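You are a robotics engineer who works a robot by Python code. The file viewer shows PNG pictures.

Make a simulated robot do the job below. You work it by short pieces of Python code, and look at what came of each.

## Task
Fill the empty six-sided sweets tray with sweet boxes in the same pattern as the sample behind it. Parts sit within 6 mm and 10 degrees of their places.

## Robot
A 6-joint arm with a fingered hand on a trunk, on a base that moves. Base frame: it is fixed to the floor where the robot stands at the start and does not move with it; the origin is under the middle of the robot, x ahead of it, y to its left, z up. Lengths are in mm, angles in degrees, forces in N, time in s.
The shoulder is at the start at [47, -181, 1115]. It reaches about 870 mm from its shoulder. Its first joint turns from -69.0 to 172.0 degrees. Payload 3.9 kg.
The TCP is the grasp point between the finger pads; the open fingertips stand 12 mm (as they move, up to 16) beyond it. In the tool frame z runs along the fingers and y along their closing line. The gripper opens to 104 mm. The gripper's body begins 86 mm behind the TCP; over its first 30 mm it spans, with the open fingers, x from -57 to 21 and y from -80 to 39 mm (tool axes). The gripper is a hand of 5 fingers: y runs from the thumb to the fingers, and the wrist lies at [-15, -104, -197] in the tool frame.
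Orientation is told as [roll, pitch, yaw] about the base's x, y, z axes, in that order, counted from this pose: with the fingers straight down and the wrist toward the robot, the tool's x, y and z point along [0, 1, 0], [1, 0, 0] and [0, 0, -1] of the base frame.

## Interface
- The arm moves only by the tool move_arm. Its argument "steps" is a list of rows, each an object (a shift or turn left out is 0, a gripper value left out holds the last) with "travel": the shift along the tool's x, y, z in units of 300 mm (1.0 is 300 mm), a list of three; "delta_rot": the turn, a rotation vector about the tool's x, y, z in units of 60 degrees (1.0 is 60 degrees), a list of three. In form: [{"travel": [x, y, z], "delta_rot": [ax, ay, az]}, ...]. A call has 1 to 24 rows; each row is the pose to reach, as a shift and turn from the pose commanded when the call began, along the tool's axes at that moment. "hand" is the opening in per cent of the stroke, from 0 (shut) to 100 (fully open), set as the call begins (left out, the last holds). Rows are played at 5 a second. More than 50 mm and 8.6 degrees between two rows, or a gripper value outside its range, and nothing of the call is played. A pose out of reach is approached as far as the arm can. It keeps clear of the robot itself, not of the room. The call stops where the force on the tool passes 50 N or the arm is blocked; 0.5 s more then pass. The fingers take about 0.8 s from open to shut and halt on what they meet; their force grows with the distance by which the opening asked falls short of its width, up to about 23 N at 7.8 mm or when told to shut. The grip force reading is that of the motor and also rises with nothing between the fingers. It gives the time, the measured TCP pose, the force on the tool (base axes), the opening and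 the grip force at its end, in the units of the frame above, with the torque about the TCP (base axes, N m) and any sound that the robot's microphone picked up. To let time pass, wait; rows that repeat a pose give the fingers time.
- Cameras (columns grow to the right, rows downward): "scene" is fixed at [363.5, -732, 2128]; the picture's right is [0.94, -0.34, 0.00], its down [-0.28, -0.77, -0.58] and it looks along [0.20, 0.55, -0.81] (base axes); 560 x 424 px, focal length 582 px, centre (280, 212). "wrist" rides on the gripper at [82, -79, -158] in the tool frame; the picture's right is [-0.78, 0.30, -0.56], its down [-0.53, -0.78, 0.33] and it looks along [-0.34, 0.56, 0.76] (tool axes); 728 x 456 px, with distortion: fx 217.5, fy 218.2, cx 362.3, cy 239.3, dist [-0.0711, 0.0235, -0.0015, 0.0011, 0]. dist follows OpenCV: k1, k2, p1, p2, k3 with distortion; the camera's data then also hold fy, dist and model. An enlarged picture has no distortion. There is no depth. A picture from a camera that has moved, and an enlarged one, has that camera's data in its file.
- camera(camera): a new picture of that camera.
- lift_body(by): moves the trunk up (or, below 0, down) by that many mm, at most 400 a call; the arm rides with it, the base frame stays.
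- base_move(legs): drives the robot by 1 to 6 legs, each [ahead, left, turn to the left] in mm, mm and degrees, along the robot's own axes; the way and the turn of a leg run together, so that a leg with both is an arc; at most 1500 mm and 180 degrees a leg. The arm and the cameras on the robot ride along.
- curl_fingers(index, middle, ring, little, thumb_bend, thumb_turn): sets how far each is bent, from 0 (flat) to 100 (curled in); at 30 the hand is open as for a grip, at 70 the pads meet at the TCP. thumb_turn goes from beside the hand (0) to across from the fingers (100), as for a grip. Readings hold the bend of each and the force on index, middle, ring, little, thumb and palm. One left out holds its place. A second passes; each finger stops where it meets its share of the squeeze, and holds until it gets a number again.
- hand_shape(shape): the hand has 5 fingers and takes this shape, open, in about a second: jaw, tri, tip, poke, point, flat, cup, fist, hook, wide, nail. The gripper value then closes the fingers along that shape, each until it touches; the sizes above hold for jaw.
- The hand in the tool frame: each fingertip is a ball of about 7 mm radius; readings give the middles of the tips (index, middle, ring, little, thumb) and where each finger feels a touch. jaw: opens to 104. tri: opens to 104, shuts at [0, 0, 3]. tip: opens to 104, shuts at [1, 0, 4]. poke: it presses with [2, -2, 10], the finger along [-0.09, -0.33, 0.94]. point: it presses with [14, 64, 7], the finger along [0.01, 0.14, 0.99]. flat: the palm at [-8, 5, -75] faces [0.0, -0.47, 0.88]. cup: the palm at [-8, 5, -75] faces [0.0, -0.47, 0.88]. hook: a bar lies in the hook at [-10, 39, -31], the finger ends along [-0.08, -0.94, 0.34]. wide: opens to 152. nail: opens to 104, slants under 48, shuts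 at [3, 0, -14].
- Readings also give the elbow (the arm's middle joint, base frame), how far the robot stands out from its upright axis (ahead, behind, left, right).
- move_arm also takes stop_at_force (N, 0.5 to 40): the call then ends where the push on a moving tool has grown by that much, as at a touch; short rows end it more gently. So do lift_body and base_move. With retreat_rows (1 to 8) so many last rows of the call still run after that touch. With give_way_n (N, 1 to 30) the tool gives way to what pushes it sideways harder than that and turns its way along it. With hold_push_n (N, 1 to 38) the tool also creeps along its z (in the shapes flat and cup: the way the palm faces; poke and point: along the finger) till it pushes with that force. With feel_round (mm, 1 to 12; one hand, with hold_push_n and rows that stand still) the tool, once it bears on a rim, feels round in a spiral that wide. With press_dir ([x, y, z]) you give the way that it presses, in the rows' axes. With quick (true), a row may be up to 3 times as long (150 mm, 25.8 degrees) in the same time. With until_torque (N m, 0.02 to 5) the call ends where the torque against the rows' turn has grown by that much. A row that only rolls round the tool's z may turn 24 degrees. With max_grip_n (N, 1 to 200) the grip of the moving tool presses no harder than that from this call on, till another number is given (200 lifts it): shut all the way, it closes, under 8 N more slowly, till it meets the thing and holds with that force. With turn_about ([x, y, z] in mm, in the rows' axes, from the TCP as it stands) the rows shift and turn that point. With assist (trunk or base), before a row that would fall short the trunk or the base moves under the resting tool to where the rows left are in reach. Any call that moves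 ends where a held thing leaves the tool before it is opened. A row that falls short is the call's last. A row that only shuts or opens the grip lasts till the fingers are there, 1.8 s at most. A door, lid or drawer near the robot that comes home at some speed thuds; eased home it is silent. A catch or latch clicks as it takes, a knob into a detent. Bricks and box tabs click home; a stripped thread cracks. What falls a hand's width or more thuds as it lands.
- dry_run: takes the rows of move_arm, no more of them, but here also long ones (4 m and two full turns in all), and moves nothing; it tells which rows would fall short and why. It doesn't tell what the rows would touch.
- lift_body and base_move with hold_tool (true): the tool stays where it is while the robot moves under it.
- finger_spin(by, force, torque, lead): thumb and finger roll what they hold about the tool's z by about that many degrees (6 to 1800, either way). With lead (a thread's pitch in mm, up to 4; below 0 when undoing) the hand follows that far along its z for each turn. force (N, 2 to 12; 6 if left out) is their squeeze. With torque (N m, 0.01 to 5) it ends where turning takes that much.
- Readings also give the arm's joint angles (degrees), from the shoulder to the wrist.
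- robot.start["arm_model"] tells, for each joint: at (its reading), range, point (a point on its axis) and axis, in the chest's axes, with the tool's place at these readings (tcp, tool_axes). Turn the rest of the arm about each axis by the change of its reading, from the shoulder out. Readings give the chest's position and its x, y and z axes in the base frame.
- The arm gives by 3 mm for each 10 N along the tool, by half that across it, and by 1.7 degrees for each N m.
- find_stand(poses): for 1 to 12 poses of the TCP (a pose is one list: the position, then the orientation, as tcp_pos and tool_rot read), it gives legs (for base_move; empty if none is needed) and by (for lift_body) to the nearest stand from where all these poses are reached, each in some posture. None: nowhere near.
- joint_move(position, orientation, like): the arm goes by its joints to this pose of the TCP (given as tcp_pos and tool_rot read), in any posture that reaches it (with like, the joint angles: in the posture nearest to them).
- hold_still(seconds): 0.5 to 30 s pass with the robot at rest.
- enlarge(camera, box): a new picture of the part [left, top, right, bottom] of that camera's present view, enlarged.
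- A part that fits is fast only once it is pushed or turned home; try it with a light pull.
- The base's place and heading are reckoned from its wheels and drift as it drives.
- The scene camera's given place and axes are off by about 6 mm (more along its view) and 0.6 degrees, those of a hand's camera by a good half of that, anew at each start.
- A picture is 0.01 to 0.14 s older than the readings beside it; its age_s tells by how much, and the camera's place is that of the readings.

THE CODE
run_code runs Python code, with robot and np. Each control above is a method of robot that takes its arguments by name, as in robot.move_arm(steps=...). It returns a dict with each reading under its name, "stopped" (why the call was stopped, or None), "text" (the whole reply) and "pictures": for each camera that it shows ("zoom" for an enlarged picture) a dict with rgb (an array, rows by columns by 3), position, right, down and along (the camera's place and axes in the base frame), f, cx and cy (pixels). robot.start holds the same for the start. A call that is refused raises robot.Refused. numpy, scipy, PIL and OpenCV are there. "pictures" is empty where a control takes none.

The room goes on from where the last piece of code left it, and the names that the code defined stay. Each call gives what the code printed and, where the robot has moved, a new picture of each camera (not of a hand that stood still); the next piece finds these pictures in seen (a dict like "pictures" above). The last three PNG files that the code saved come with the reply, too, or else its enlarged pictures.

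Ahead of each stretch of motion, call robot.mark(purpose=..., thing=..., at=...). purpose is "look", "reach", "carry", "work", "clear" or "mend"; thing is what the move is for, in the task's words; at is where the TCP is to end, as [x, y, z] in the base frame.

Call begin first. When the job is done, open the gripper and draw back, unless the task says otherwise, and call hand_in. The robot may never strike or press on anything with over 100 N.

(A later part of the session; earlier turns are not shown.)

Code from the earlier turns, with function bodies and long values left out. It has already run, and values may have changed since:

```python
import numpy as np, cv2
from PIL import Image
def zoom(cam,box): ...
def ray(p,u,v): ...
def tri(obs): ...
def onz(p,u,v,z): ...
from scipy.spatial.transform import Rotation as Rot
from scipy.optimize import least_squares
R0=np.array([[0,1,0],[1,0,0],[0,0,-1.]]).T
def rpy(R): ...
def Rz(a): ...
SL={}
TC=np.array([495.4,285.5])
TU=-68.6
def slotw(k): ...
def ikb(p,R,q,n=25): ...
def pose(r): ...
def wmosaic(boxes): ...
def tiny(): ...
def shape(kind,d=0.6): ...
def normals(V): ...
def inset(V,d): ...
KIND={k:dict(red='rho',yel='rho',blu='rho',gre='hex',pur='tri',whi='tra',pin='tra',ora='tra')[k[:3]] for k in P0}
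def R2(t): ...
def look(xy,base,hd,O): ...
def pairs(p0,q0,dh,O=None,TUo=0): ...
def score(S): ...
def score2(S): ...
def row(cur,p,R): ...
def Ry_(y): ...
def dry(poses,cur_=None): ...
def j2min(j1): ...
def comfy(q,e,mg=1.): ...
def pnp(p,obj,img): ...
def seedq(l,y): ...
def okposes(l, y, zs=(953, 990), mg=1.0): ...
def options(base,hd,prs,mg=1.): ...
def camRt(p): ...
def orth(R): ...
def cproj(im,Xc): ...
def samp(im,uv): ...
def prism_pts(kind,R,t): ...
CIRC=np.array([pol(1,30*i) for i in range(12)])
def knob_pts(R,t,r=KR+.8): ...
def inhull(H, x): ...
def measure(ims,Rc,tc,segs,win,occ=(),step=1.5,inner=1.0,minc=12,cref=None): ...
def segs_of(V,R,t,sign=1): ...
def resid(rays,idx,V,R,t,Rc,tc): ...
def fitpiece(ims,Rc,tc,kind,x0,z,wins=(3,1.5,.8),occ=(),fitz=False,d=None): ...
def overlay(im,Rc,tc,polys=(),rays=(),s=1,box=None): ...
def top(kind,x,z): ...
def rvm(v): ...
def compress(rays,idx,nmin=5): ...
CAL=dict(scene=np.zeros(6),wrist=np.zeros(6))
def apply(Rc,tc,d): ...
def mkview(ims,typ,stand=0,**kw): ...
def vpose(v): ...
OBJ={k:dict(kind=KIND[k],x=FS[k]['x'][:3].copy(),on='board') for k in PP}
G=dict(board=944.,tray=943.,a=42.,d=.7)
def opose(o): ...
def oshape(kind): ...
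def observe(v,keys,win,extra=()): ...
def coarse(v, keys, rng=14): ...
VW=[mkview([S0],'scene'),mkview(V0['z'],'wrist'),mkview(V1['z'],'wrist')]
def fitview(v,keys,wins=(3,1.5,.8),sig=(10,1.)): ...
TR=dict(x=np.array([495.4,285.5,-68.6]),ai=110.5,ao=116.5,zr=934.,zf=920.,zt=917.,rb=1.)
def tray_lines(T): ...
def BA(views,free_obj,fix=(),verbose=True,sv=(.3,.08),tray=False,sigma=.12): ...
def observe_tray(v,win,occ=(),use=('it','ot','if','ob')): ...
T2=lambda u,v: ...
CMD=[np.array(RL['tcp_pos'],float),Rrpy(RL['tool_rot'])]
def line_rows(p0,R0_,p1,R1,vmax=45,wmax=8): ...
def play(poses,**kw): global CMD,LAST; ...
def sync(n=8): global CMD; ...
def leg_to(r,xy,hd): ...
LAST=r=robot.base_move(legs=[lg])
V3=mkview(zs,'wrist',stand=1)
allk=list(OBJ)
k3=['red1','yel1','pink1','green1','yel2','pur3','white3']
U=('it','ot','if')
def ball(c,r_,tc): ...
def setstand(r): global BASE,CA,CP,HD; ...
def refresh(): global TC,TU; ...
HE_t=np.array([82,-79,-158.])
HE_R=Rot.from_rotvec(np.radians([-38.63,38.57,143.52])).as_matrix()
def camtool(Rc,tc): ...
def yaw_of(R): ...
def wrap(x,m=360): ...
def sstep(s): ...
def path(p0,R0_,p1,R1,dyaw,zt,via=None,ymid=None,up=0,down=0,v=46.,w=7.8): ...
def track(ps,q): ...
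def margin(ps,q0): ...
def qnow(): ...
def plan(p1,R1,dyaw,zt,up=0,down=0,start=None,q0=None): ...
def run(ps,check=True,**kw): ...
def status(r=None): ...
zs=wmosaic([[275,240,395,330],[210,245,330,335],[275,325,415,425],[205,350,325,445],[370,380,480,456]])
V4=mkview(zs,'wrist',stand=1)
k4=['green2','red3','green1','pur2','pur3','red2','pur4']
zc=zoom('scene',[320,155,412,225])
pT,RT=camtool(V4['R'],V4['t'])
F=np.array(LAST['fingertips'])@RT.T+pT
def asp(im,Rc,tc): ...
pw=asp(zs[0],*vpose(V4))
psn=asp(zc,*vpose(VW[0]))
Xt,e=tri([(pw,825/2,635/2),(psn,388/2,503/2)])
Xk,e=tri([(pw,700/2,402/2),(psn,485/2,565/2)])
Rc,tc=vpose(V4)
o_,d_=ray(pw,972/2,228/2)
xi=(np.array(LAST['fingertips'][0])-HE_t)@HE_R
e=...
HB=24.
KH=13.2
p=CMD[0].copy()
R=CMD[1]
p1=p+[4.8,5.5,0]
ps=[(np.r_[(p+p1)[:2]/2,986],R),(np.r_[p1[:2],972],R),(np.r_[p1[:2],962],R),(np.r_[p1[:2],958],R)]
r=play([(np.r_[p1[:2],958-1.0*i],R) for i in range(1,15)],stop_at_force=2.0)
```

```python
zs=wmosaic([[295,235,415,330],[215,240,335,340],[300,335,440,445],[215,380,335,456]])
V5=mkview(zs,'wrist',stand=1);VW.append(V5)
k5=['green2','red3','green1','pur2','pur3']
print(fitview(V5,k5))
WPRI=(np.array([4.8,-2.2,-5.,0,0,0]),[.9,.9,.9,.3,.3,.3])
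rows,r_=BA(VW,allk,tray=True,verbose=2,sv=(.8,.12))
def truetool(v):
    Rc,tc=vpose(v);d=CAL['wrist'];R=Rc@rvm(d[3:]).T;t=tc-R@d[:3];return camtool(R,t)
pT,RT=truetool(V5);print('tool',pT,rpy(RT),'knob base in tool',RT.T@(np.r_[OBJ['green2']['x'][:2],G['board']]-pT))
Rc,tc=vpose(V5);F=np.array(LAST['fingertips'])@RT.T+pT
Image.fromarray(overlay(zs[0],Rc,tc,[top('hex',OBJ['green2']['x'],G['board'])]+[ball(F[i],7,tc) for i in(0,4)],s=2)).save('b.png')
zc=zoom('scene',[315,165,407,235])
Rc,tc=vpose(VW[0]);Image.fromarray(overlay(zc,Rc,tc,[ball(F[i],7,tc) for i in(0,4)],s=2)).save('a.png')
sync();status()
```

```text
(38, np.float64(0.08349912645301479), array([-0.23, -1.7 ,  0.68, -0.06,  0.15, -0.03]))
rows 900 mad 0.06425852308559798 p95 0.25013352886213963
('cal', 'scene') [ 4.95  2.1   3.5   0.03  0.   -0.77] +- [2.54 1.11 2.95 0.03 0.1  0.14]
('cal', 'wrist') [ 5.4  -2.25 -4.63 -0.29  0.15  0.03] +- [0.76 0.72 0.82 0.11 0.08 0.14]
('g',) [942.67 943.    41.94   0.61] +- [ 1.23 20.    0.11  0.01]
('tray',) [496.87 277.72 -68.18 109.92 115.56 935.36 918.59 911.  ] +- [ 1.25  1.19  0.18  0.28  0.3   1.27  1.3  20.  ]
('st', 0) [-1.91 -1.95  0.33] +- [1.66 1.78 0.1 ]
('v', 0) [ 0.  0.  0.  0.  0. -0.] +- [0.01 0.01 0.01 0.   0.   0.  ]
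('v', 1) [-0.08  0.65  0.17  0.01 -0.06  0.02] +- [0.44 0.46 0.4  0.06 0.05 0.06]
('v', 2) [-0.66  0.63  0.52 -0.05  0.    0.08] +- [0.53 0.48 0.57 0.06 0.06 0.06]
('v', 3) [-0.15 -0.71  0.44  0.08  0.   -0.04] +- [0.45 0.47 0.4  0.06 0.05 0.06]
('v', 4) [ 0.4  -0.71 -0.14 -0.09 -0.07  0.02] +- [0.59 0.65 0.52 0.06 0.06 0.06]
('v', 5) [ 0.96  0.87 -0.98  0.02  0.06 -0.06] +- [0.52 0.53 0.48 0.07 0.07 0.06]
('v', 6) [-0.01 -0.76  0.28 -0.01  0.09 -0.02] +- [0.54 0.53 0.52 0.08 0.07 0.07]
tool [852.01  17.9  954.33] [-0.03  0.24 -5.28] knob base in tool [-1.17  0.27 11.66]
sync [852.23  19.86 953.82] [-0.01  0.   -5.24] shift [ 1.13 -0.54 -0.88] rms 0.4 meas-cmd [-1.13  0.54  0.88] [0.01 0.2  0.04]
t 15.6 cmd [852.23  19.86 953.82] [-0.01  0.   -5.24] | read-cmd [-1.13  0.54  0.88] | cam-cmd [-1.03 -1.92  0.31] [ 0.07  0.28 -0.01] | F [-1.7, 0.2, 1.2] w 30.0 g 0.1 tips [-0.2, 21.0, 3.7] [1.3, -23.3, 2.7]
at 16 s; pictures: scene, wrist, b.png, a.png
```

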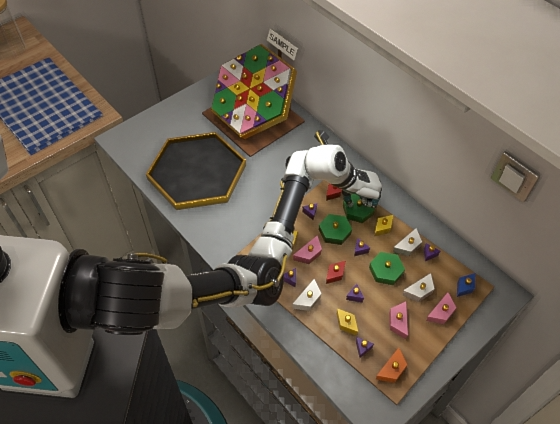

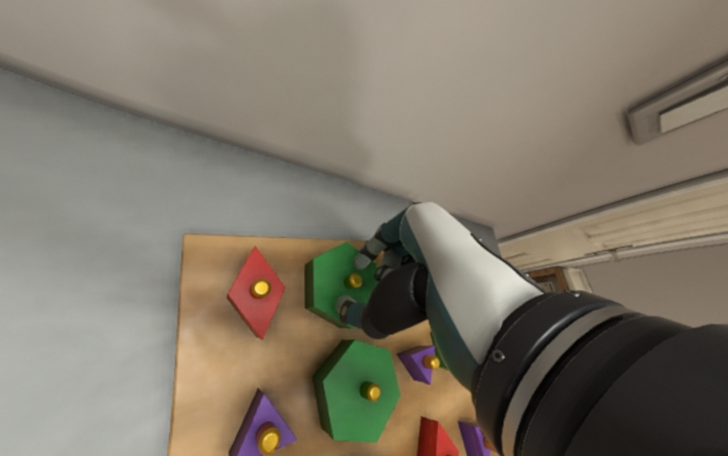

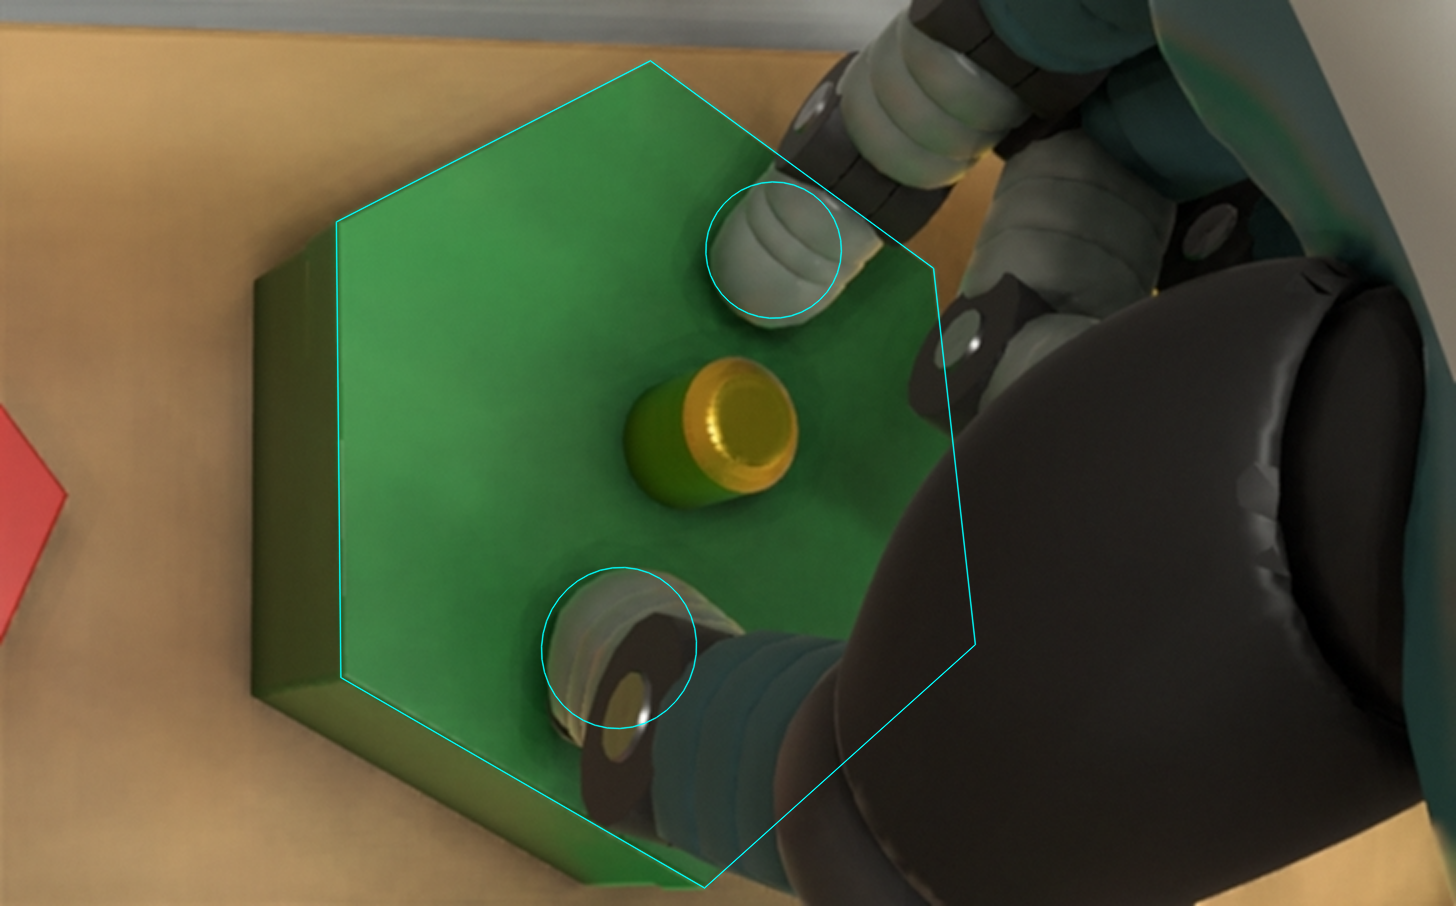

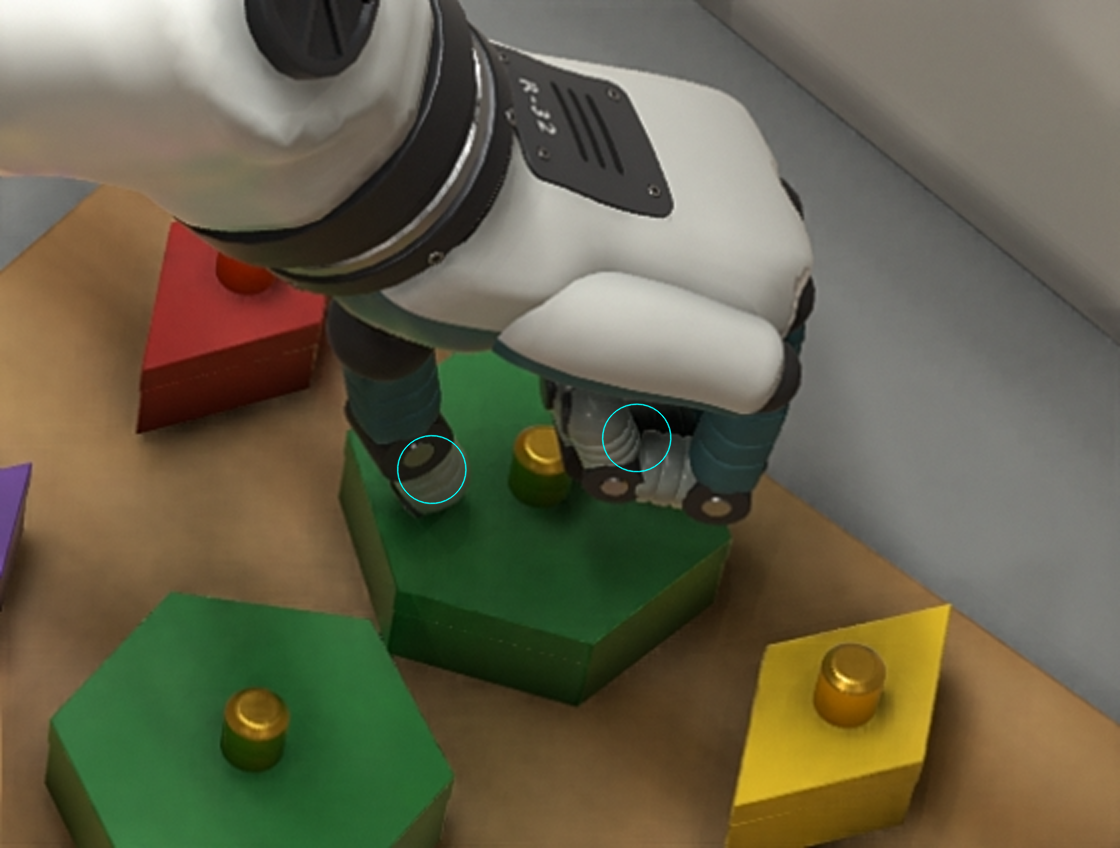

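```python
R=CMD[1];p=CMD[0]+R@[-0.6,0.6,-0.8]
robot.mark(purpose='reach',thing='green six-sided sweet box',at=p.round().tolist())
r=play([(p,R),(p,R),(p,R)],hand=0,max_grip_n=10);print(r['text']);status()
zg=zoom('wrist',[295,235,415,330]);Image.fromarray(cv2.resize(zg['rgb'],None,fx=2,fy=2,interpolation=cv2.INTER_CUBIC)).save('a.png')
```

```text
time_s: 17.3
tcp_pos: [852.4, 18.7, 954.4]
tool_rot: [0.0, 0.3, -5.2]
ft_force: [-0.5, 0.0, 0.2]
mean force: [0.19, -0.3, 0.18]
ft_torque: [-0.01, -0.01, 0.01]
gripper_width: 9.7
grasp_force: 8.6
shape: tip
bend: [67.0, 96.0, 98.0, 99.0, 66.0, 100.0]
finger forces: [8.4, 0.0, 0.0, 0.1, 8.4, 0.1]
fingertips: [[1.5, 9.9, 3.9], [-8.6, -2.6, -51.7], [-24.9, -7.2, -59.3], [-36.3, -8.4, -64.7], [0.0, -11.7, 3.2]]
touch: [[1.5, 5.6, 3.8], -, -, -, [1.5, -6.7, 2.9]]
joint angles: [30.9, 29.5, 0.0, 65.3, -5.9, -78.9, 58.5]
elbow: [512.0, -184.0, 1105.0]
joints allow a turn about the tool's z of: [40.0, -100.0]
trunk travel left (down, up): [-439.0, 19.0]
robot x, y, heading: [120.1, -201.9, 64.9]
stands out: [549.0, 296.0, 294.0, 616.0]
chest position: [113.9, -229.7, 1334.8]
chest axes: [[0.4269, 0.9043, -0.0026], [-0.9043, 0.4269, 0.0037], [0.0044, 0.0008, 1.0]]
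t 17.3 cmd [852.77  19.21 954.62] [-0.01  0.   -5.24] | read-cmd [-0.37 -0.51 -0.22] | cam-cmd [ 0.08 -0.79 -0.63] [ 0.    0.31 -0.05] | F [-0.5, 0.0, 0.2] w 9.7 g 8.6 tips [1.5, 9.9, 3.9] [0.0, -11.7, 3.2]
at 17 s; pictures: scene, wrist, a.png
```

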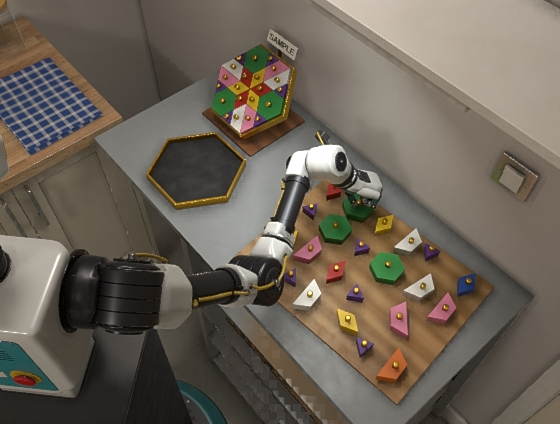

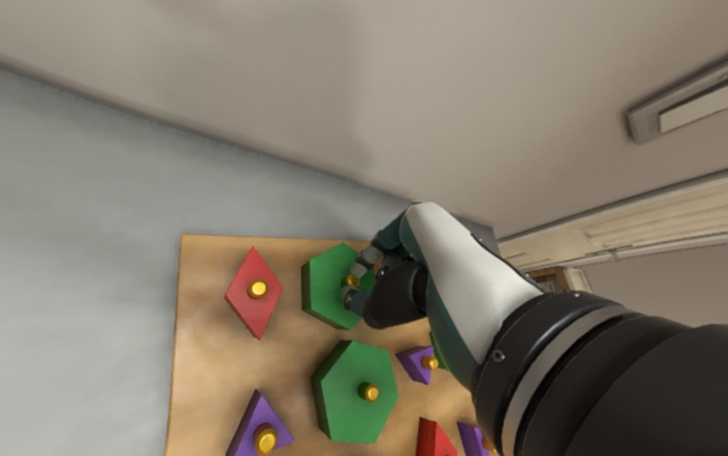

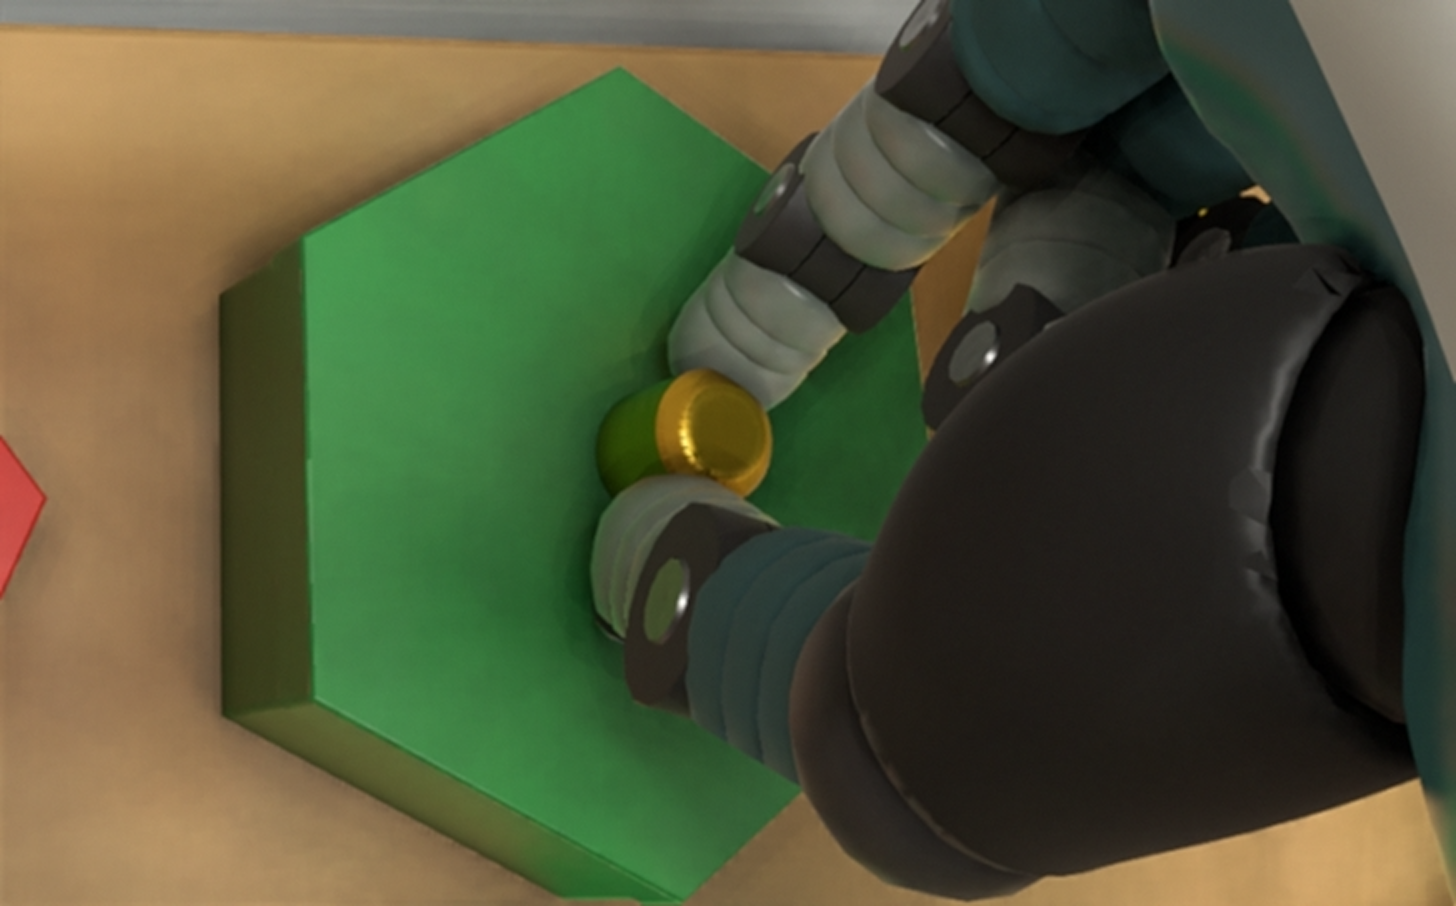

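```python
def npoly(im,P,s=1): P=np.array(P,float)/s;return np.c_[(P[:,0]-im['cx'])/im['f'],(P[:,1]-im['cy'])/im['f']]
wp=robot.start['pictures']['wrist'];KW=np.array([[wp['f'],0,wp['cx']],[0,wp['fy'],wp['cy']],[0,0,1]]);DW=np.array(wp['dist'])
def und(P): return cv2.undistortPointsIter(np.array(P,float)[:,None],KW,DW,None,None,(3,50,1e-9))[:,0]
BODY=und([(376,232),(404,205),(432,198),(475,232),(545,289),(728,318),(728,456),(487,456),(466,390),(426,324),(380,338),(362,322),(380,270)])
HM_SHUT=[BODY,npoly(zg,[(655,330),(715,250),(722,230),(790,125),(865,65),(905,-10),(1456,-10),(1456,915),(960,915),(865,892),(790,806),(680,726),(615,696),(610,650),(580,615),(578,550),(605,475),(650,440),(680,400)],2)]
HM_OPEN=[BODY,npoly(zg,[(690,240),(760,160),(830,40),(890,-10),(1456,-10),(1456,960),(900,960),(780,900),(640,860),(570,820),(530,720),(535,610),(600,550),(680,560),(760,620),(850,620),(880,500),(890,380),(860,290),(800,345),(710,320)],2)]
HMASK=[]
_measure=measure
def hand_ok(rays,hm):
    ok=np.ones(len(rays),bool)
    for P in hm:
        c=(P*1000).astype(np.float32)
        ok&=np.array([cv2.pointPolygonTest(c,(float(x*1000),float(y*1000)),True)<-3 for x,y,_ in rays],bool)
    return ok
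def measure(*a_,**k_):
    rays,idx=_measure(*a_,**k_)
    if len(idx) and HMASK:
        m=hand_ok(rays,HMASK);rays,idx=rays[m],idx[m]
    return rays,idx
def side_segs(kind,R,t,tc,db,hb,minw=3.5):
    V=inset(oshape(kind),db);sg=segs_of(V,R,t-R[:,2]*hb);o=[];ii=[]
    for i,(A,B_,N) in enumerate(sg):
        dv=tc-(A+B_)/2
        if hb*(dv@N)/(dv@R[:,2])>minw:o.append((A,B_,N));ii.append(i)
    return o,ii
# calibrate bottom edges on standing boxes
dat=[]
for v,ks in((V4,k4),(V5,k5),(V3,k3),(VW[0],allk)):
    Rc,tc=vpose(v);HMASK=HM_OPEN if v['typ']=='wrist' else []
    for k in ks:
        R,t=opose(OBJ[k]);sg,ii=side_segs(KIND[k],R,t,tc,.4,24.)
        if not sg:continue
        rays,idx=measure(v['ims'],Rc,tc,sg,1.2,inner=.6,minc=8)
        for j in np.unique(idx):
            if (idx==j).sum()<8:continue
            A,B_,N=sg[j];d=rays[idx==j]@Rc.T;X=tc+d*((A[2]-tc[2])/d[:,2])[:,None];dv=tc-(A+B_)/2
            dat.append(((dv@N)/dv[2],np.median((X-A)@N),np.std((X-A)@N),v['typ']=='wrist'))
dat=np.array(dat);g=dat[:,2]<.2
for typ in(0,1):
    m=g&(dat[:,3]==typ);f=least_squares(lambda c:c[0]+c[1]*dat[m,0]-dat[m,1],[0,0],loss='soft_l1',f_scale=.1);print(typ,m.sum(),f.x,np.median(np.abs(f.fun)))
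print(dat[g&(dat[:,3]==1)][:,:2].T)
```

```text
0 12 [ 0.08 -0.68] 0.06885274131053049
1 12 [-0.71  0.11] 0.11816258411971703
[[ 0.2   0.27  0.18  0.91  0.96  0.23  0.36  0.25  0.18  0.85  0.75  0.77]
 [-0.69 -0.66 -0.53 -1.38 -0.57 -0.71 -0.94 -0.31 -1.03 -0.29 -0.56 -0.7 ]]
at 17 s; pictures: none, as the robot has not moved
```

```python
DB=1.0
def he(): return apply(HE_R,HE_t,CAL['wrist'])
def hpose(h): return R0.T@rvm([h[3],h[4],0])@Rz(h[5]),np.array(h[:3])
PINCH=np.array([1.2,-0.6])
def fit_held(ims,kind,h0,wins=(2.5,1.2,.8),sig=(1.,.7,.6,2.5,2.5,5),show=None,hp=None):
    """h=[x,y,z of lid centre in tool, tilt a, tilt b, yaw relative to tool yaw]"""
    global HMASK
    HMASK=HM_SHUT;Rc,tc=he();h=np.array(h0,float);V=oshape(kind);Vb=inset(V,DB);hp=h.copy() if hp is None else np.array(hp,float)
    for w in wins:
        R,t=hpose(h);r1,i1=measure(ims,Rc,tc,segs_of(V,R,t),w,occ=[knob_pts(R,t)],step=1.);c1=compress(r1,i1)
        sg,ii=side_segs(kind,R,t,tc,DB,HB);c2=[];r2=np.zeros((0,3))
        if sg and w<2:
            r2,i2=measure(ims,Rc,tc,sg,w+.5,inner=.6,minc=8,step=1.)
            if len(i2):c2=compress(r2,np.array(ii)[i2])
        def f(x):
            R,t=hpose(x);o=[]
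            for c,V_,t_,s_ in((c1,V,t,.12),(c2,Vb,t-R[:,2]*HB,.35)):
                if c:o.append(resid(np.array([a_[1] for a_ in c]),np.array([a_[0] for a_ in c]),V_,R,t_,Rc,tc)*np.array([a_[2] for a_ in c])/s_)
            kc=t+R[:,2]*9;Rp,tp=hpose(hp);kp=tp+Rp[:,2]*9
            return np.r_[np.concatenate(o) if o else [],(kc-kp)/sig[:3],(x[3:]-hp[3:])/sig[3:]]
        s=least_squares(f,h,loss='soft_l1',f_scale=2.);h=s.x
    sd=np.sqrt(np.diag(np.linalg.inv(s.jac.T@s.jac)))
    print('held',h,'+-',sd,'edges',[c[0] for c in c1[::2]],[c[0] for c in c2[::2]],'res',np.abs(s.fun[:-6]).max().round(1))
    HMASK=[];R,t=hpose(h)
    if show:
        P_=[np.c_[V,np.zeros(len(V))]@R.T+t,np.c_[Vb,np.full(len(V),-HB)]@R.T+t,np.c_[CIRC*4.2,np.full(12,KH)]@R.T+t]
        Image.fromarray(overlay(ims[0],Rc,tc,P_,[r1,r2],s=1.5)).save(show)
    return h
yT=yaw_of(CMD[1])
h_g=fit_held([zg],'hex',[1.2,-.6,12.3,0,0,OBJ['green2']['x'][2]-yT],show='a.png')
print('expected yaw',OBJ['green2']['x'][2]-yT)
G['tray']=TR['zf']+24
refresh()
def place_pose(h,xy,th,z,ynear,sym,level=True):
    """tool pose that puts held lid centre at xy,z with yaw th"""
    y=ynear+wrap(th-h[5]-ynear,sym);Ro,to=hpose(h)
    R=Rz(y+h[5])@Ro.T if level else Ry_(y)
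    return np.r_[xy,z]-R@to,R
pt_,Rt_=place_pose(h_g,slotw('G1'),SL['G1'][2]+TU,TR['zr']+24+8,HD+20,60,level=False)
print(pt_,rpy(Rt_))
ps,m=plan(pt_,Rt_,wrap(yaw_of(Rt_)-yT),1008,up=22,down=0)
print(np.array([np.r_[p,yaw_of(R)] for p,R in ps]))
```

```text
held [  0.93  -1.78  12.29   0.53  -0.23 148.16] +- [0.13 0.17 0.46 0.58 0.37 0.34] edges [np.int64(0), np.int64(3), np.int64(4), np.int64(5)] [np.int64(0), np.int64(5)] res 0.8
expected yaw 146.9104213875948
[549.91 345.42 979.65] [ 0.    0.   83.66]
plan rows 15 margin 13.9 dq 6.5 via (0, 0) q [ 49.  -4.  55.   8. -69. -17.]
[[ 852.77   19.21  967.16   -5.24]
 [ 848.74   23.55  990.2    -4.06]
 [ 825.75   48.31 1006.15    2.69]
 [ 800.     76.05 1008.     10.25]
 [ 774.25  103.79 1008.     17.81]
 [ 748.49  131.53 1008.     25.37]
 [ 722.74  159.27 1008.     32.93]
 [ 696.99  187.01 1008.     40.49]
 [ 671.23  214.75 1008.     48.05]
 [ 645.48  242.49 1008.     55.61]
 [ 619.73  270.22 1008.     63.17]
 [ 593.97  297.96 1008.     70.72]
 [ 568.22  325.7  1003.3    78.28]
 [ 552.25  342.9   989.1    82.97]
 [ 549.91  345.42  979.65   83.66]]
at 17 s; pictures: a.png
```

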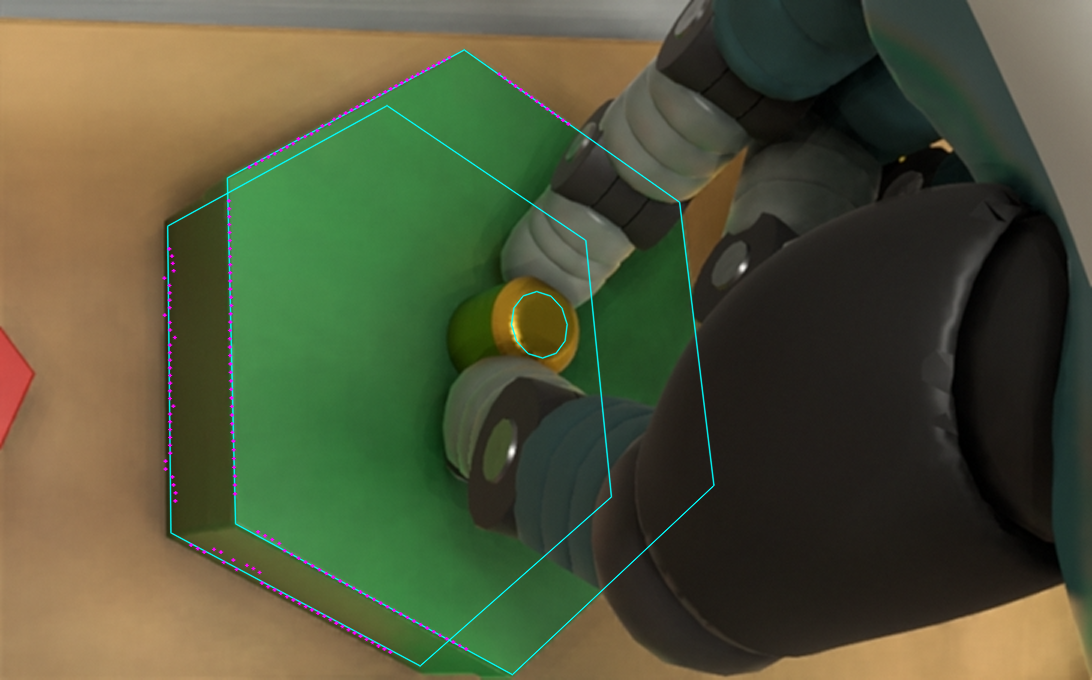

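```python
robot.mark(purpose='carry',thing='green six-sided sweet box',at=[550,345,955])
run(ps);status()
del OBJ['green2']
```

```text
t 20.8 cmd [549.91 345.42 979.65] [ 0.   -0.   83.66] | read-cmd [1.09 0.78 2.05] | cam-cmd [ 0.34 -1.01  0.76] [0.05 0.24 0.06] | F [0.0, 1.0, -0.4] w 9.1 g 10.0 tips [1.5, 9.9, 3.9] [0.0, -11.8, 2.1]
at 21 s; pictures: scene, wrist
```

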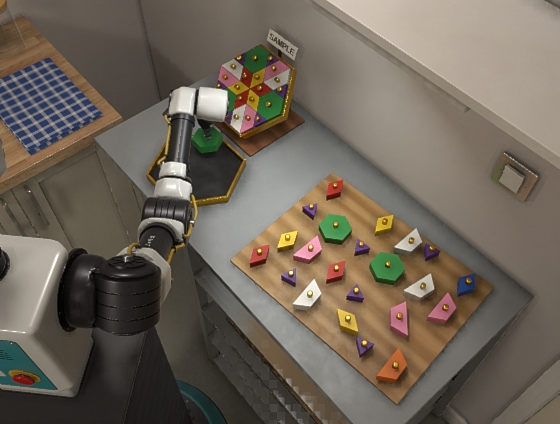

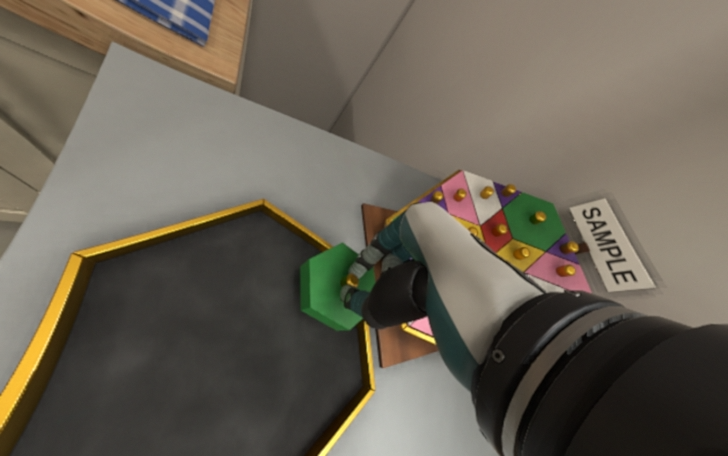

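```python
zh=zoom('wrist',[292,235,402,338])
zs=[zh]+wmosaic([[225,185,365,275],[65,195,270,290],[295,330,400,456],[0,250,110,456]])
h1=fit_held([zh],'hex',h_g,show='a.png')
V6=mkview(zs,'wrist',stand=1);VW.append(V6)
pT,RT=truetool(V6);Ro,to=hpose(h1);heldocc=[prism_pts('hex',RT@Ro,pT+RT@to)]
HMASK=HM_SHUT
for w in(3,1.5,1.):
    observe_tray(V6,w,occ=heldocc,use=U)
    rows,r_=BA(VW,[k for k in allk if k in OBJ],tray=True,verbose=2*(w==1.),sv=(.8,.12))
HMASK=[]
print([(x[0],x[2][:2],float(round(y,2))) for x,y in zip(rows,r_) if x[1]=='tray' and x[0]==len(VW)-1])
Rc,tc=vpose(V6)
o=[overlay(z,Rc,tc,[],[V6['trays']]) for z in zs[1:5]]
Image.fromarray(np.vstack([np.hstack(o[:2]),np.hstack(o[2:])])).save('b.png')
```

```text
held [  1.74  -1.81  11.82  -0.46   3.1  146.33] +- [0.15 0.21 0.55 0.55 0.4  0.33] edges [np.int64(0), np.int64(3), np.int64(4), np.int64(5)] [np.int64(0), np.int64(5)] res 1.7
rows 860 mad 0.06598598095615671 p95 0.2603103866124004
('cal', 'scene') [ 3.8   1.88  3.39  0.03  0.05 -0.68] +- [2.12 1.07 2.6  0.03 0.09 0.12]
('cal', 'wrist') [ 5.34 -2.78 -4.45 -0.36  0.16  0.12] +- [0.73 0.65 0.79 0.1  0.07 0.12]
('g',) [942.29 942.59  41.99   0.62] +- [ 1.14 20.    0.09  0.02]
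('tray',) [497.48 278.81 -68.28 109.83 115.87 934.43 918.22 911.  ] +- [ 0.94  0.86  0.15  0.24  0.25  1.16  1.18 20.  ]
('st', 0) [-2.87 -1.54  0.34] +- [1.48 1.56 0.09]
('v', 0) [ 0.  0.  0.  0.  0. -0.] +- [0.01 0.01 0.01 0.   0.   0.  ]
('v', 1) [-0.19  0.74  0.28  0.01 -0.03  0.01] +- [0.44 0.45 0.39 0.06 0.05 0.06]
('v', 2) [-0.69  0.56  0.52 -0.06  0.03  0.06] +- [0.51 0.48 0.54 0.06 0.06 0.06]
('v', 3) [-0.18 -0.62  0.58  0.08  0.02 -0.05] +- [0.44 0.46 0.39 0.06 0.05 0.06]
('v', 4) [ 0.6  -0.87  0.27 -0.1  -0.06  0.01] +- [0.52 0.54 0.46 0.06 0.06 0.06]
('v', 5) [ 1.05  0.72 -0.93  0.    0.03 -0.05] +- [0.51 0.54 0.47 0.08 0.07 0.06]
('v', 6) [ 0.07 -0.73  0.33  0.01  0.08  0.04] +- [0.52 0.54 0.5  0.09 0.07 0.07]
('v', 7) [-0.23 -0.25 -0.61 -0.01 -0.04 -0.  ] +- [0.63 0.6  0.54 0.09 0.1  0.08]
[(7, ('ot', 0), 0.09), (7, ('ot', 0), 0.13), (7, ('ot', 1), 0.1), (7, ('ot', 1), 0.15), (7, ('ot', 2), -0.01), (7, ('ot', 2), -0.09), (7, ('ot', 3), -0.1), (7, ('ot', 3), -0.03), (7, ('ot', 4), -0.16), (7, ('ot', 4), -0.17), (7, ('if', 0), -0.42), (7, ('if', 0), -0.02), (7, ('if', 1), -0.09), (7, ('if', 1), -0.1), (7, ('if', 2), -0.04), (7, ('if', 2), 0.03), (7, ('if', 3), 0.15), (7, ('if', 3), 0.15), (7, ('if', 4), 0.1), (7, ('if', 4), 0.12)]
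at 21 s; pictures: a.png, b.png
```

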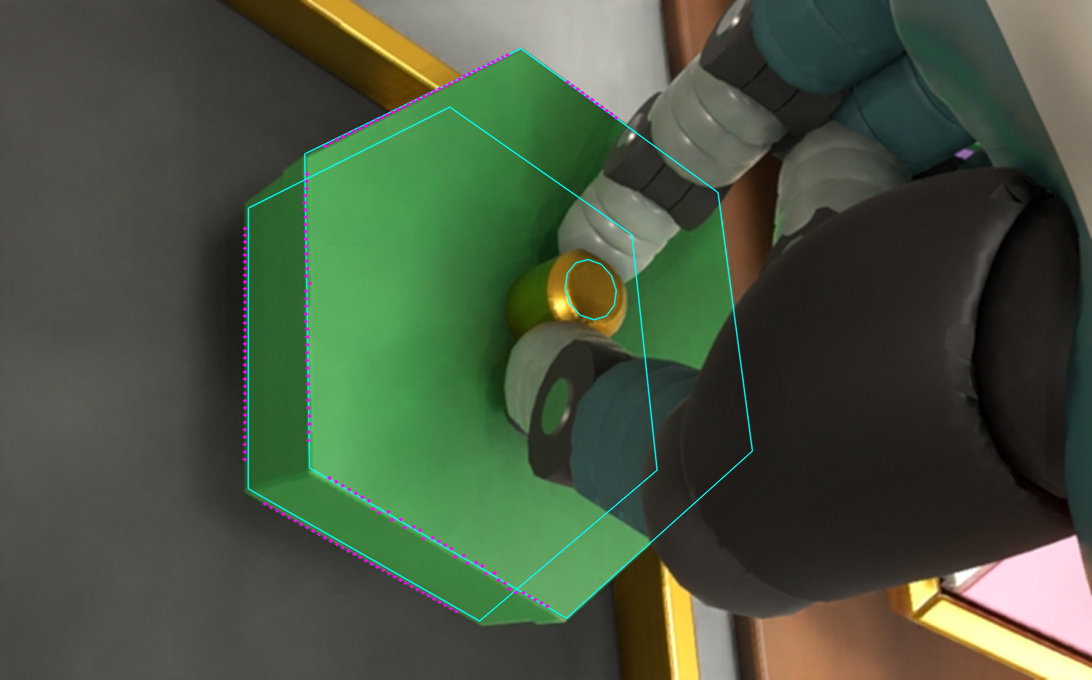

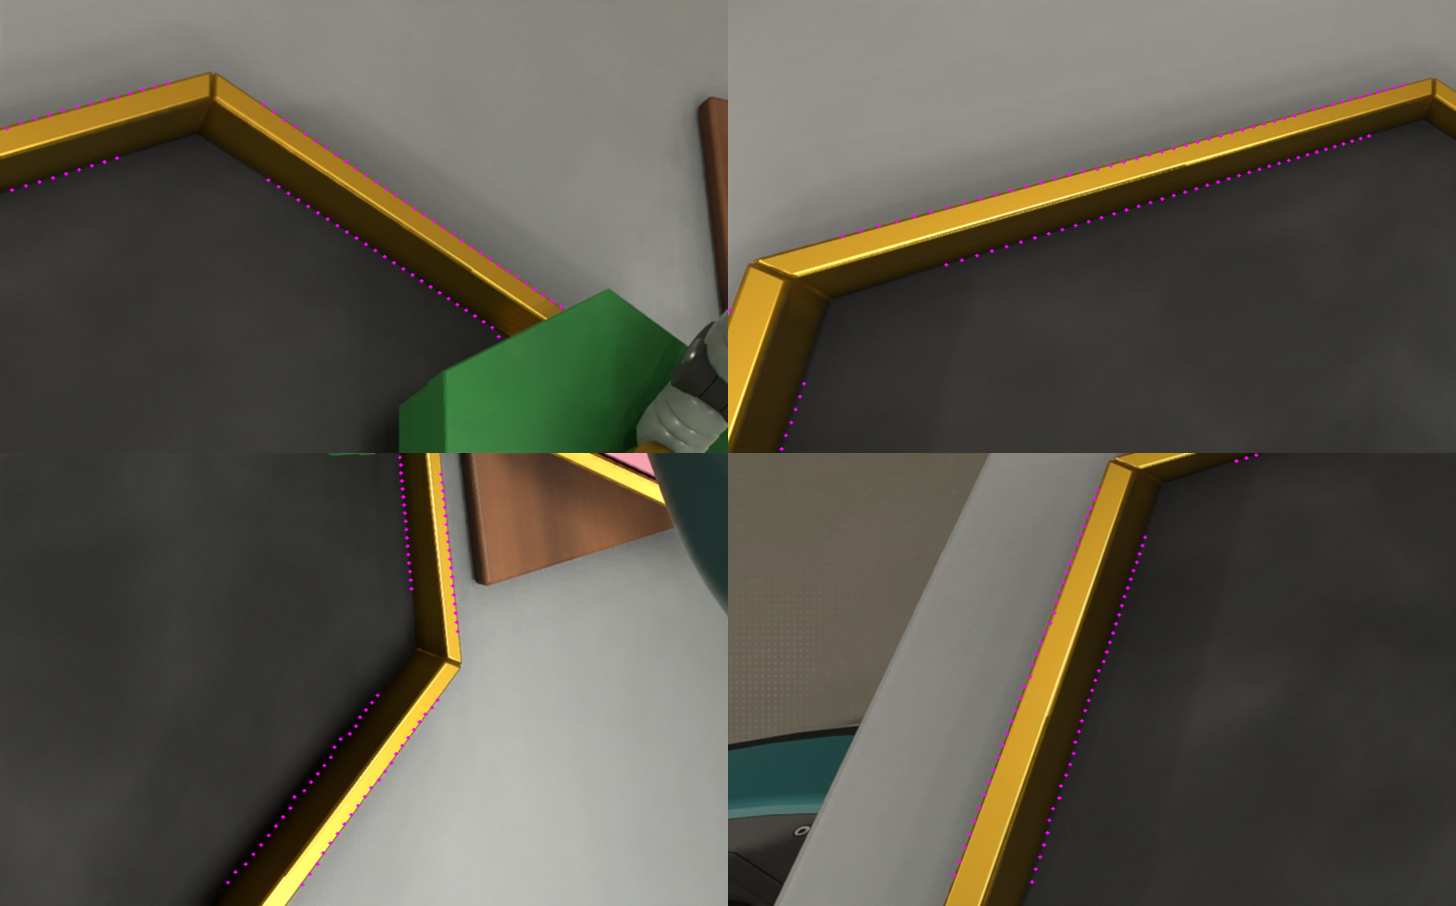

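```python
DB=.55
h1=fit_held([zh],'hex',h1,hp=h_g)
G['tray']=TR['zf']+24;refresh()
def heldworld(v,h):
    Rc,tc=vpose(v);Rh,th=he();Ro,to=hpose(h);RT=Rc@Rh.T;pT=tc-RT@th
    return RT@Ro,pT+RT@to,RT,pT
def tiltyaw(R):
    n=R[:,2];ax=np.cross([0,0,1],n);T=Rot.from_rotvec(ax).as_matrix();Y=T.T@R
    return np.degrees(ax[:2]),np.degrees(np.arctan2(Y[1,0],Y[0,0]))
def correct(v,h,x,z,sym,gt=1.):
    Rw,tw,RT,pT=heldworld(v,h);tl,yw=tiltyaw(Rw);dy=wrap(x[2]-yw,sym)
    dR=Rz(dy)@rvm(np.r_[-tl*gt,0])
    print('held at',tw,'yaw err %.2f'%-dy,'tilt',tl,'xy err',tw[:2]-x[:2],'true-cmd',pT-CMD[0],wrap(rpy(RT)-rpy(CMD[1])))
    pn=np.r_[x[:2],z]+dR@(pT-tw)
    return CMD[0]+(pn-pT),dR@CMD[1]
def slotx(s): return np.r_[slotw(s),SL[s][2]+TU]
x=slotx('G1');off=(TC-x[:2])/84*1.2
p2,R2_=correct(V6,h1,x+np.r_[off,0],G['tray']+2.5,60)
print(p2,rpy(R2_))
dz=CMD[0][2]-p2[2]
ps=[(p2+[0,0,dz*f],R2_) for f in(.85,.55,.25,.07,0)]
play(ps);status()
zh=zoom('wrist',[292,235,402,338])
zs=[zh]+wmosaic([[235,175,375,275],[65,185,280,290],[295,330,420,456]])
h2=fit_held([zh],'hex',h1,show='a.png')
```

```text
held [  1.75  -1.38  12.18  -0.68   2.93 146.22] +- [0.13 0.18 0.49 0.52 0.36 0.31] edges [np.int64(0), np.int64(3), np.int64(4), np.int64(5)] [np.int64(0), np.int64(5)] res 1.2
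held at [547.71 342.97 968.57] yaw err -1.77 tilt [-3.24 -0.25] xy err [-1.07 -0.84] true-cmd [-0.29 -1.22  1.1 ] [0.07 0.27 0.07]
[551.02 345.63 955.84] [ 0.61 -3.19 85.41]
t 22.3 cmd [551.02 345.63 955.84] [ 0.61 -3.19 85.41] | read-cmd [0.38 0.77 0.66] | cam-cmd [ 0.15 -0.65 -0.03] [ 0.27  0.26 -0.2 ] | F [0.3, -0.5, -0.8] w 9.1 g 10.4 tips [1.5, 9.9, 3.9] [0.0, -11.8, 2.1]
held [  1.77  -1.61  12.21  -0.05   2.48 146.71] +- [0.12 0.17 0.47 0.53 0.37 0.33] edges [np.int64(0), np.int64(3), np.int64(4), np.int64(5)] [np.int64(0), np.int64(5)] res 0.3
at 22 s; pictures: scene, wrist, a.png
```

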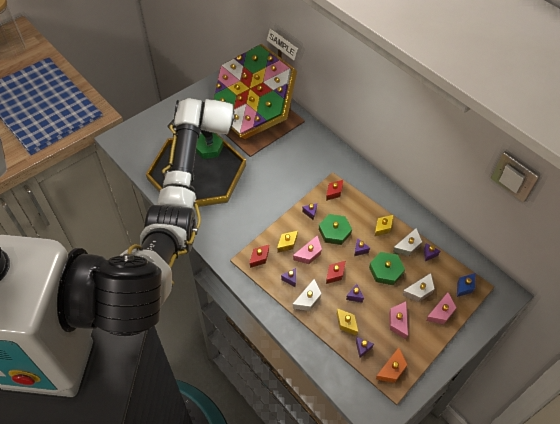

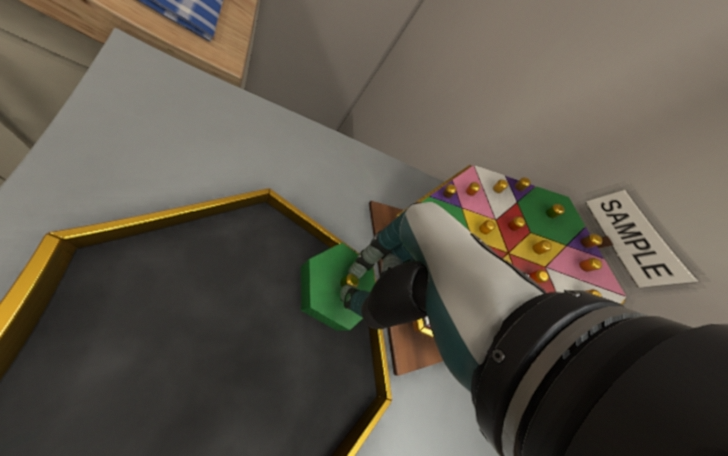

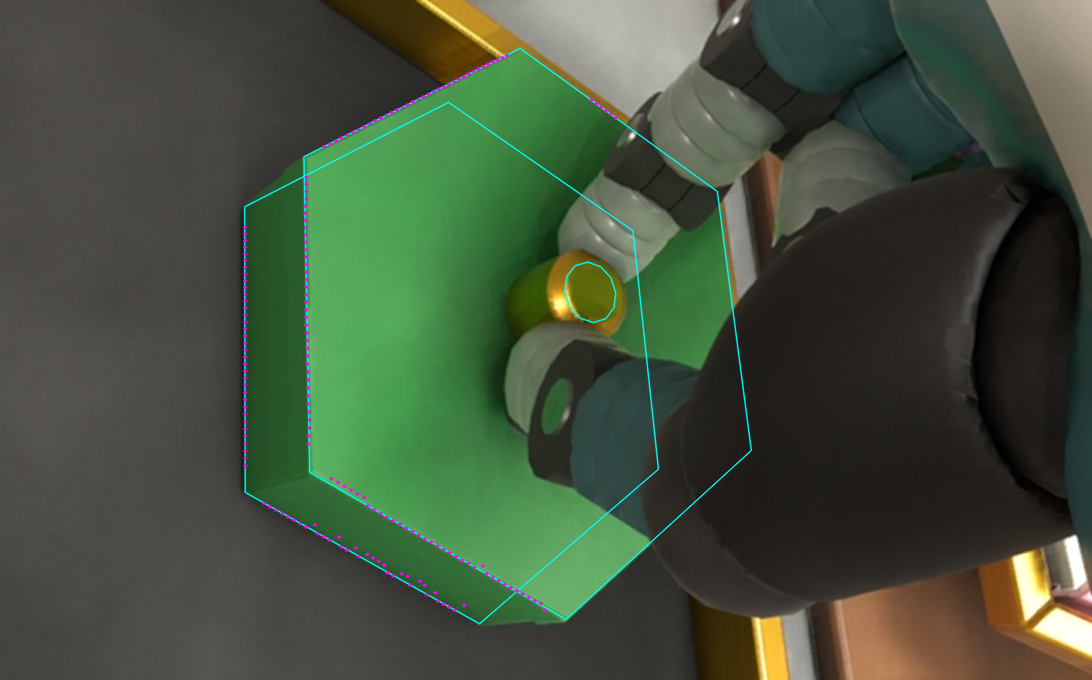

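```python
def placed(): return [k for k in OBJ if OBJ[k]['on']=='tray']
def locate(v,keys,tray=False,held=None,wins=(3,1.2,.8),hm=None,sig=(1.,.12),show=None):
    global HMASK
    HMASK=(HM_SHUT if held is not None else HM_OPEN) if hm is None else hm
    for w in wins:
        ex=[]
        if held is not None:
            Rw,tw,_,_=heldworld(v,held[1]);ex=[prism_pts(held[0],Rw,tw)]
        observe(v,keys,w,extra=ex)
        if tray:observe_tray(v,w+.2,occ=ex+[prism_pts(OBJ[k]['kind'],*opose(OBJ[k])) for k in placed()]+[knob_pts(*opose(OBJ[k])) for k in placed()],use=U)
        E=[];ry=[];wt=[];nm=[];tl=tray_lines(TR)
        for k in list(keys)+(['tray'] if tray else []):
            sg=None if k=='tray' else segs_of(oshape(OBJ[k]['kind']),*opose(OBJ[k]))
            for i,r_,w_ in v['obs'][k]:
                if k=='tray':A,B_,rr=tl[i[:2]];E.append(np.r_[A,B_,rr*i[2]]);w_*=.6 if i[0]=='if' else 1
                else:E.append(np.r_[sg[i][0],sg[i][1],0])
                ry.append(r_/np.linalg.norm(r_));wt.append(w_);nm.append((k,i))
        E=np.array(E);ry=np.array(ry);wt=np.array(wt)
        def f(d):
            v['d']=d;Rc,tc=vpose(v);n=np.cross(ry@Rc.T,E[:,3:6]-E[:,:3]);n/=np.linalg.norm(n,axis=1)[:,None]
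            return np.r_[wt*(((E[:,:3]-tc)*n).sum(1)+E[:,6])/.12,d[:3]/sig[0],d[3:]/sig[1]]
        s=least_squares(f,v['d'].copy(),loss='soft_l1' if w>1 else 'cauchy',f_scale=2.);v['d']=s.x
    HMASK=[];e=np.abs(s.fun[:-6])*.12
    print('locate n',len(e),'mad %.2f'%np.median(e),'d',s.x,'bad',sorted({(str(nm[i]),round(float(e[i]),1)) for i in np.where(e>.45)[0]})[:8])
    if show:
        Rc,tc=vpose(v);P_=[top(OBJ[k]['kind'],OBJ[k]['x'],G[OBJ[k]['on']]) for k in keys]
        o=[overlay(z,Rc,tc,P_,[v['trays']] if tray else []) for z in v['ims'][:4]];o+=[o[0]*0]*(4-len(o))
        Image.fromarray(np.vstack([np.hstack(o[:2]),np.hstack(o[2:])])).save(show)
V7=mkview(zs,'wrist',stand=1);VW.append(V7)
locate(V7,[],tray=True,held=('hex',h2))
p3,R3=correct(V7,h2,x,G['tray'],60,gt=.5);print(p3-CMD[0],rpy(R3))
```

```text
locate n 16 mad 0.07 d [-0.58  0.05 -0.35 -0.04 -0.05 -0.06] bad []
held at [548.51 343.65 943.37] yaw err 0.28 tilt [0.44 0.79] xy err [-1.01 -1.1 ] true-cmd [-0.48 -1.15 -0.22] [ 0.26  0.34 -0.16]
[ 0.93  1.14 -1.13] [ 0.2  -3.   85.16]
at 22 s; pictures: none, as the robot has not moved
```

```python
play([(p3+[0,0,.6],R3),(p3+[0,0,-.5],R3),(p3+[0,0,-.5],R3)]);print(LAST['mean force'] if 'mean force' in LAST else '');status()
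zh=zoom('wrist',[292,235,402,338])
zs=[zh]+wmosaic([[235,175,375,275],[65,185,280,290],[295,330,420,456]])
h3_=fit_held([zh],'hex',h2)
V8=mkview(zs,'wrist',stand=1);locate(V8,[],tray=True,held=('hex',h3_))
correct(V8,h3_,x,G['tray'],60);tiny()
```

```text
t 23.0 cmd [551.95 346.77 954.21] [ 0.2  -3.   85.16] | read-cmd [0.75 0.53 0.79] | cam-cmd [-0.11 -1.03  0.83] [0.26 0.31 0.01] | F [-0.8, -0.5, -1.6] w 8.6 g 9.4 tips [1.9, 9.9, 4.5] [0.6, -12.3, 2.8]
held [  2.12  -1.94  12.13  -1.18   2.98 152.11] +- [0.13 0.16 0.46 0.62 0.34 0.31] edges [np.int64(0), np.int64(3), np.int64(4), np.int64(5)] [np.int64(0), np.int64(5)] res 2.2
locate n 16 mad 0.07 d [-0.78 -0.16  0.27  0.01 -0.05 -0.07] bad []
held at [548.83 344.67 942.21] yaw err 5.63 tilt [-0.39 -0.7 ] xy err [-0.69 -0.08] true-cmd [-0.8  -0.91  0.2 ] [0.25 0.35 0.08]
at 23 s; pictures: scene, wrist, t.png
```

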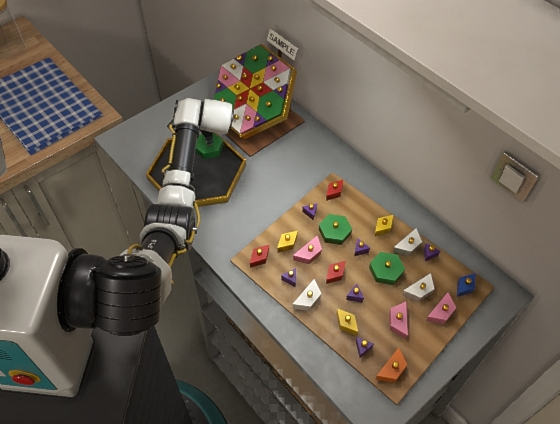

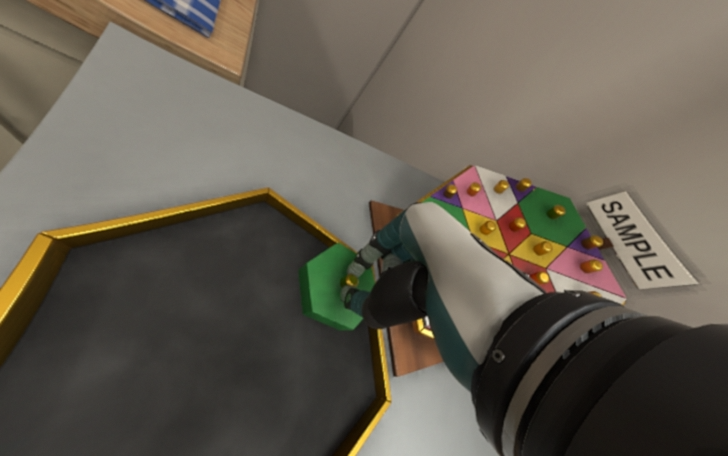

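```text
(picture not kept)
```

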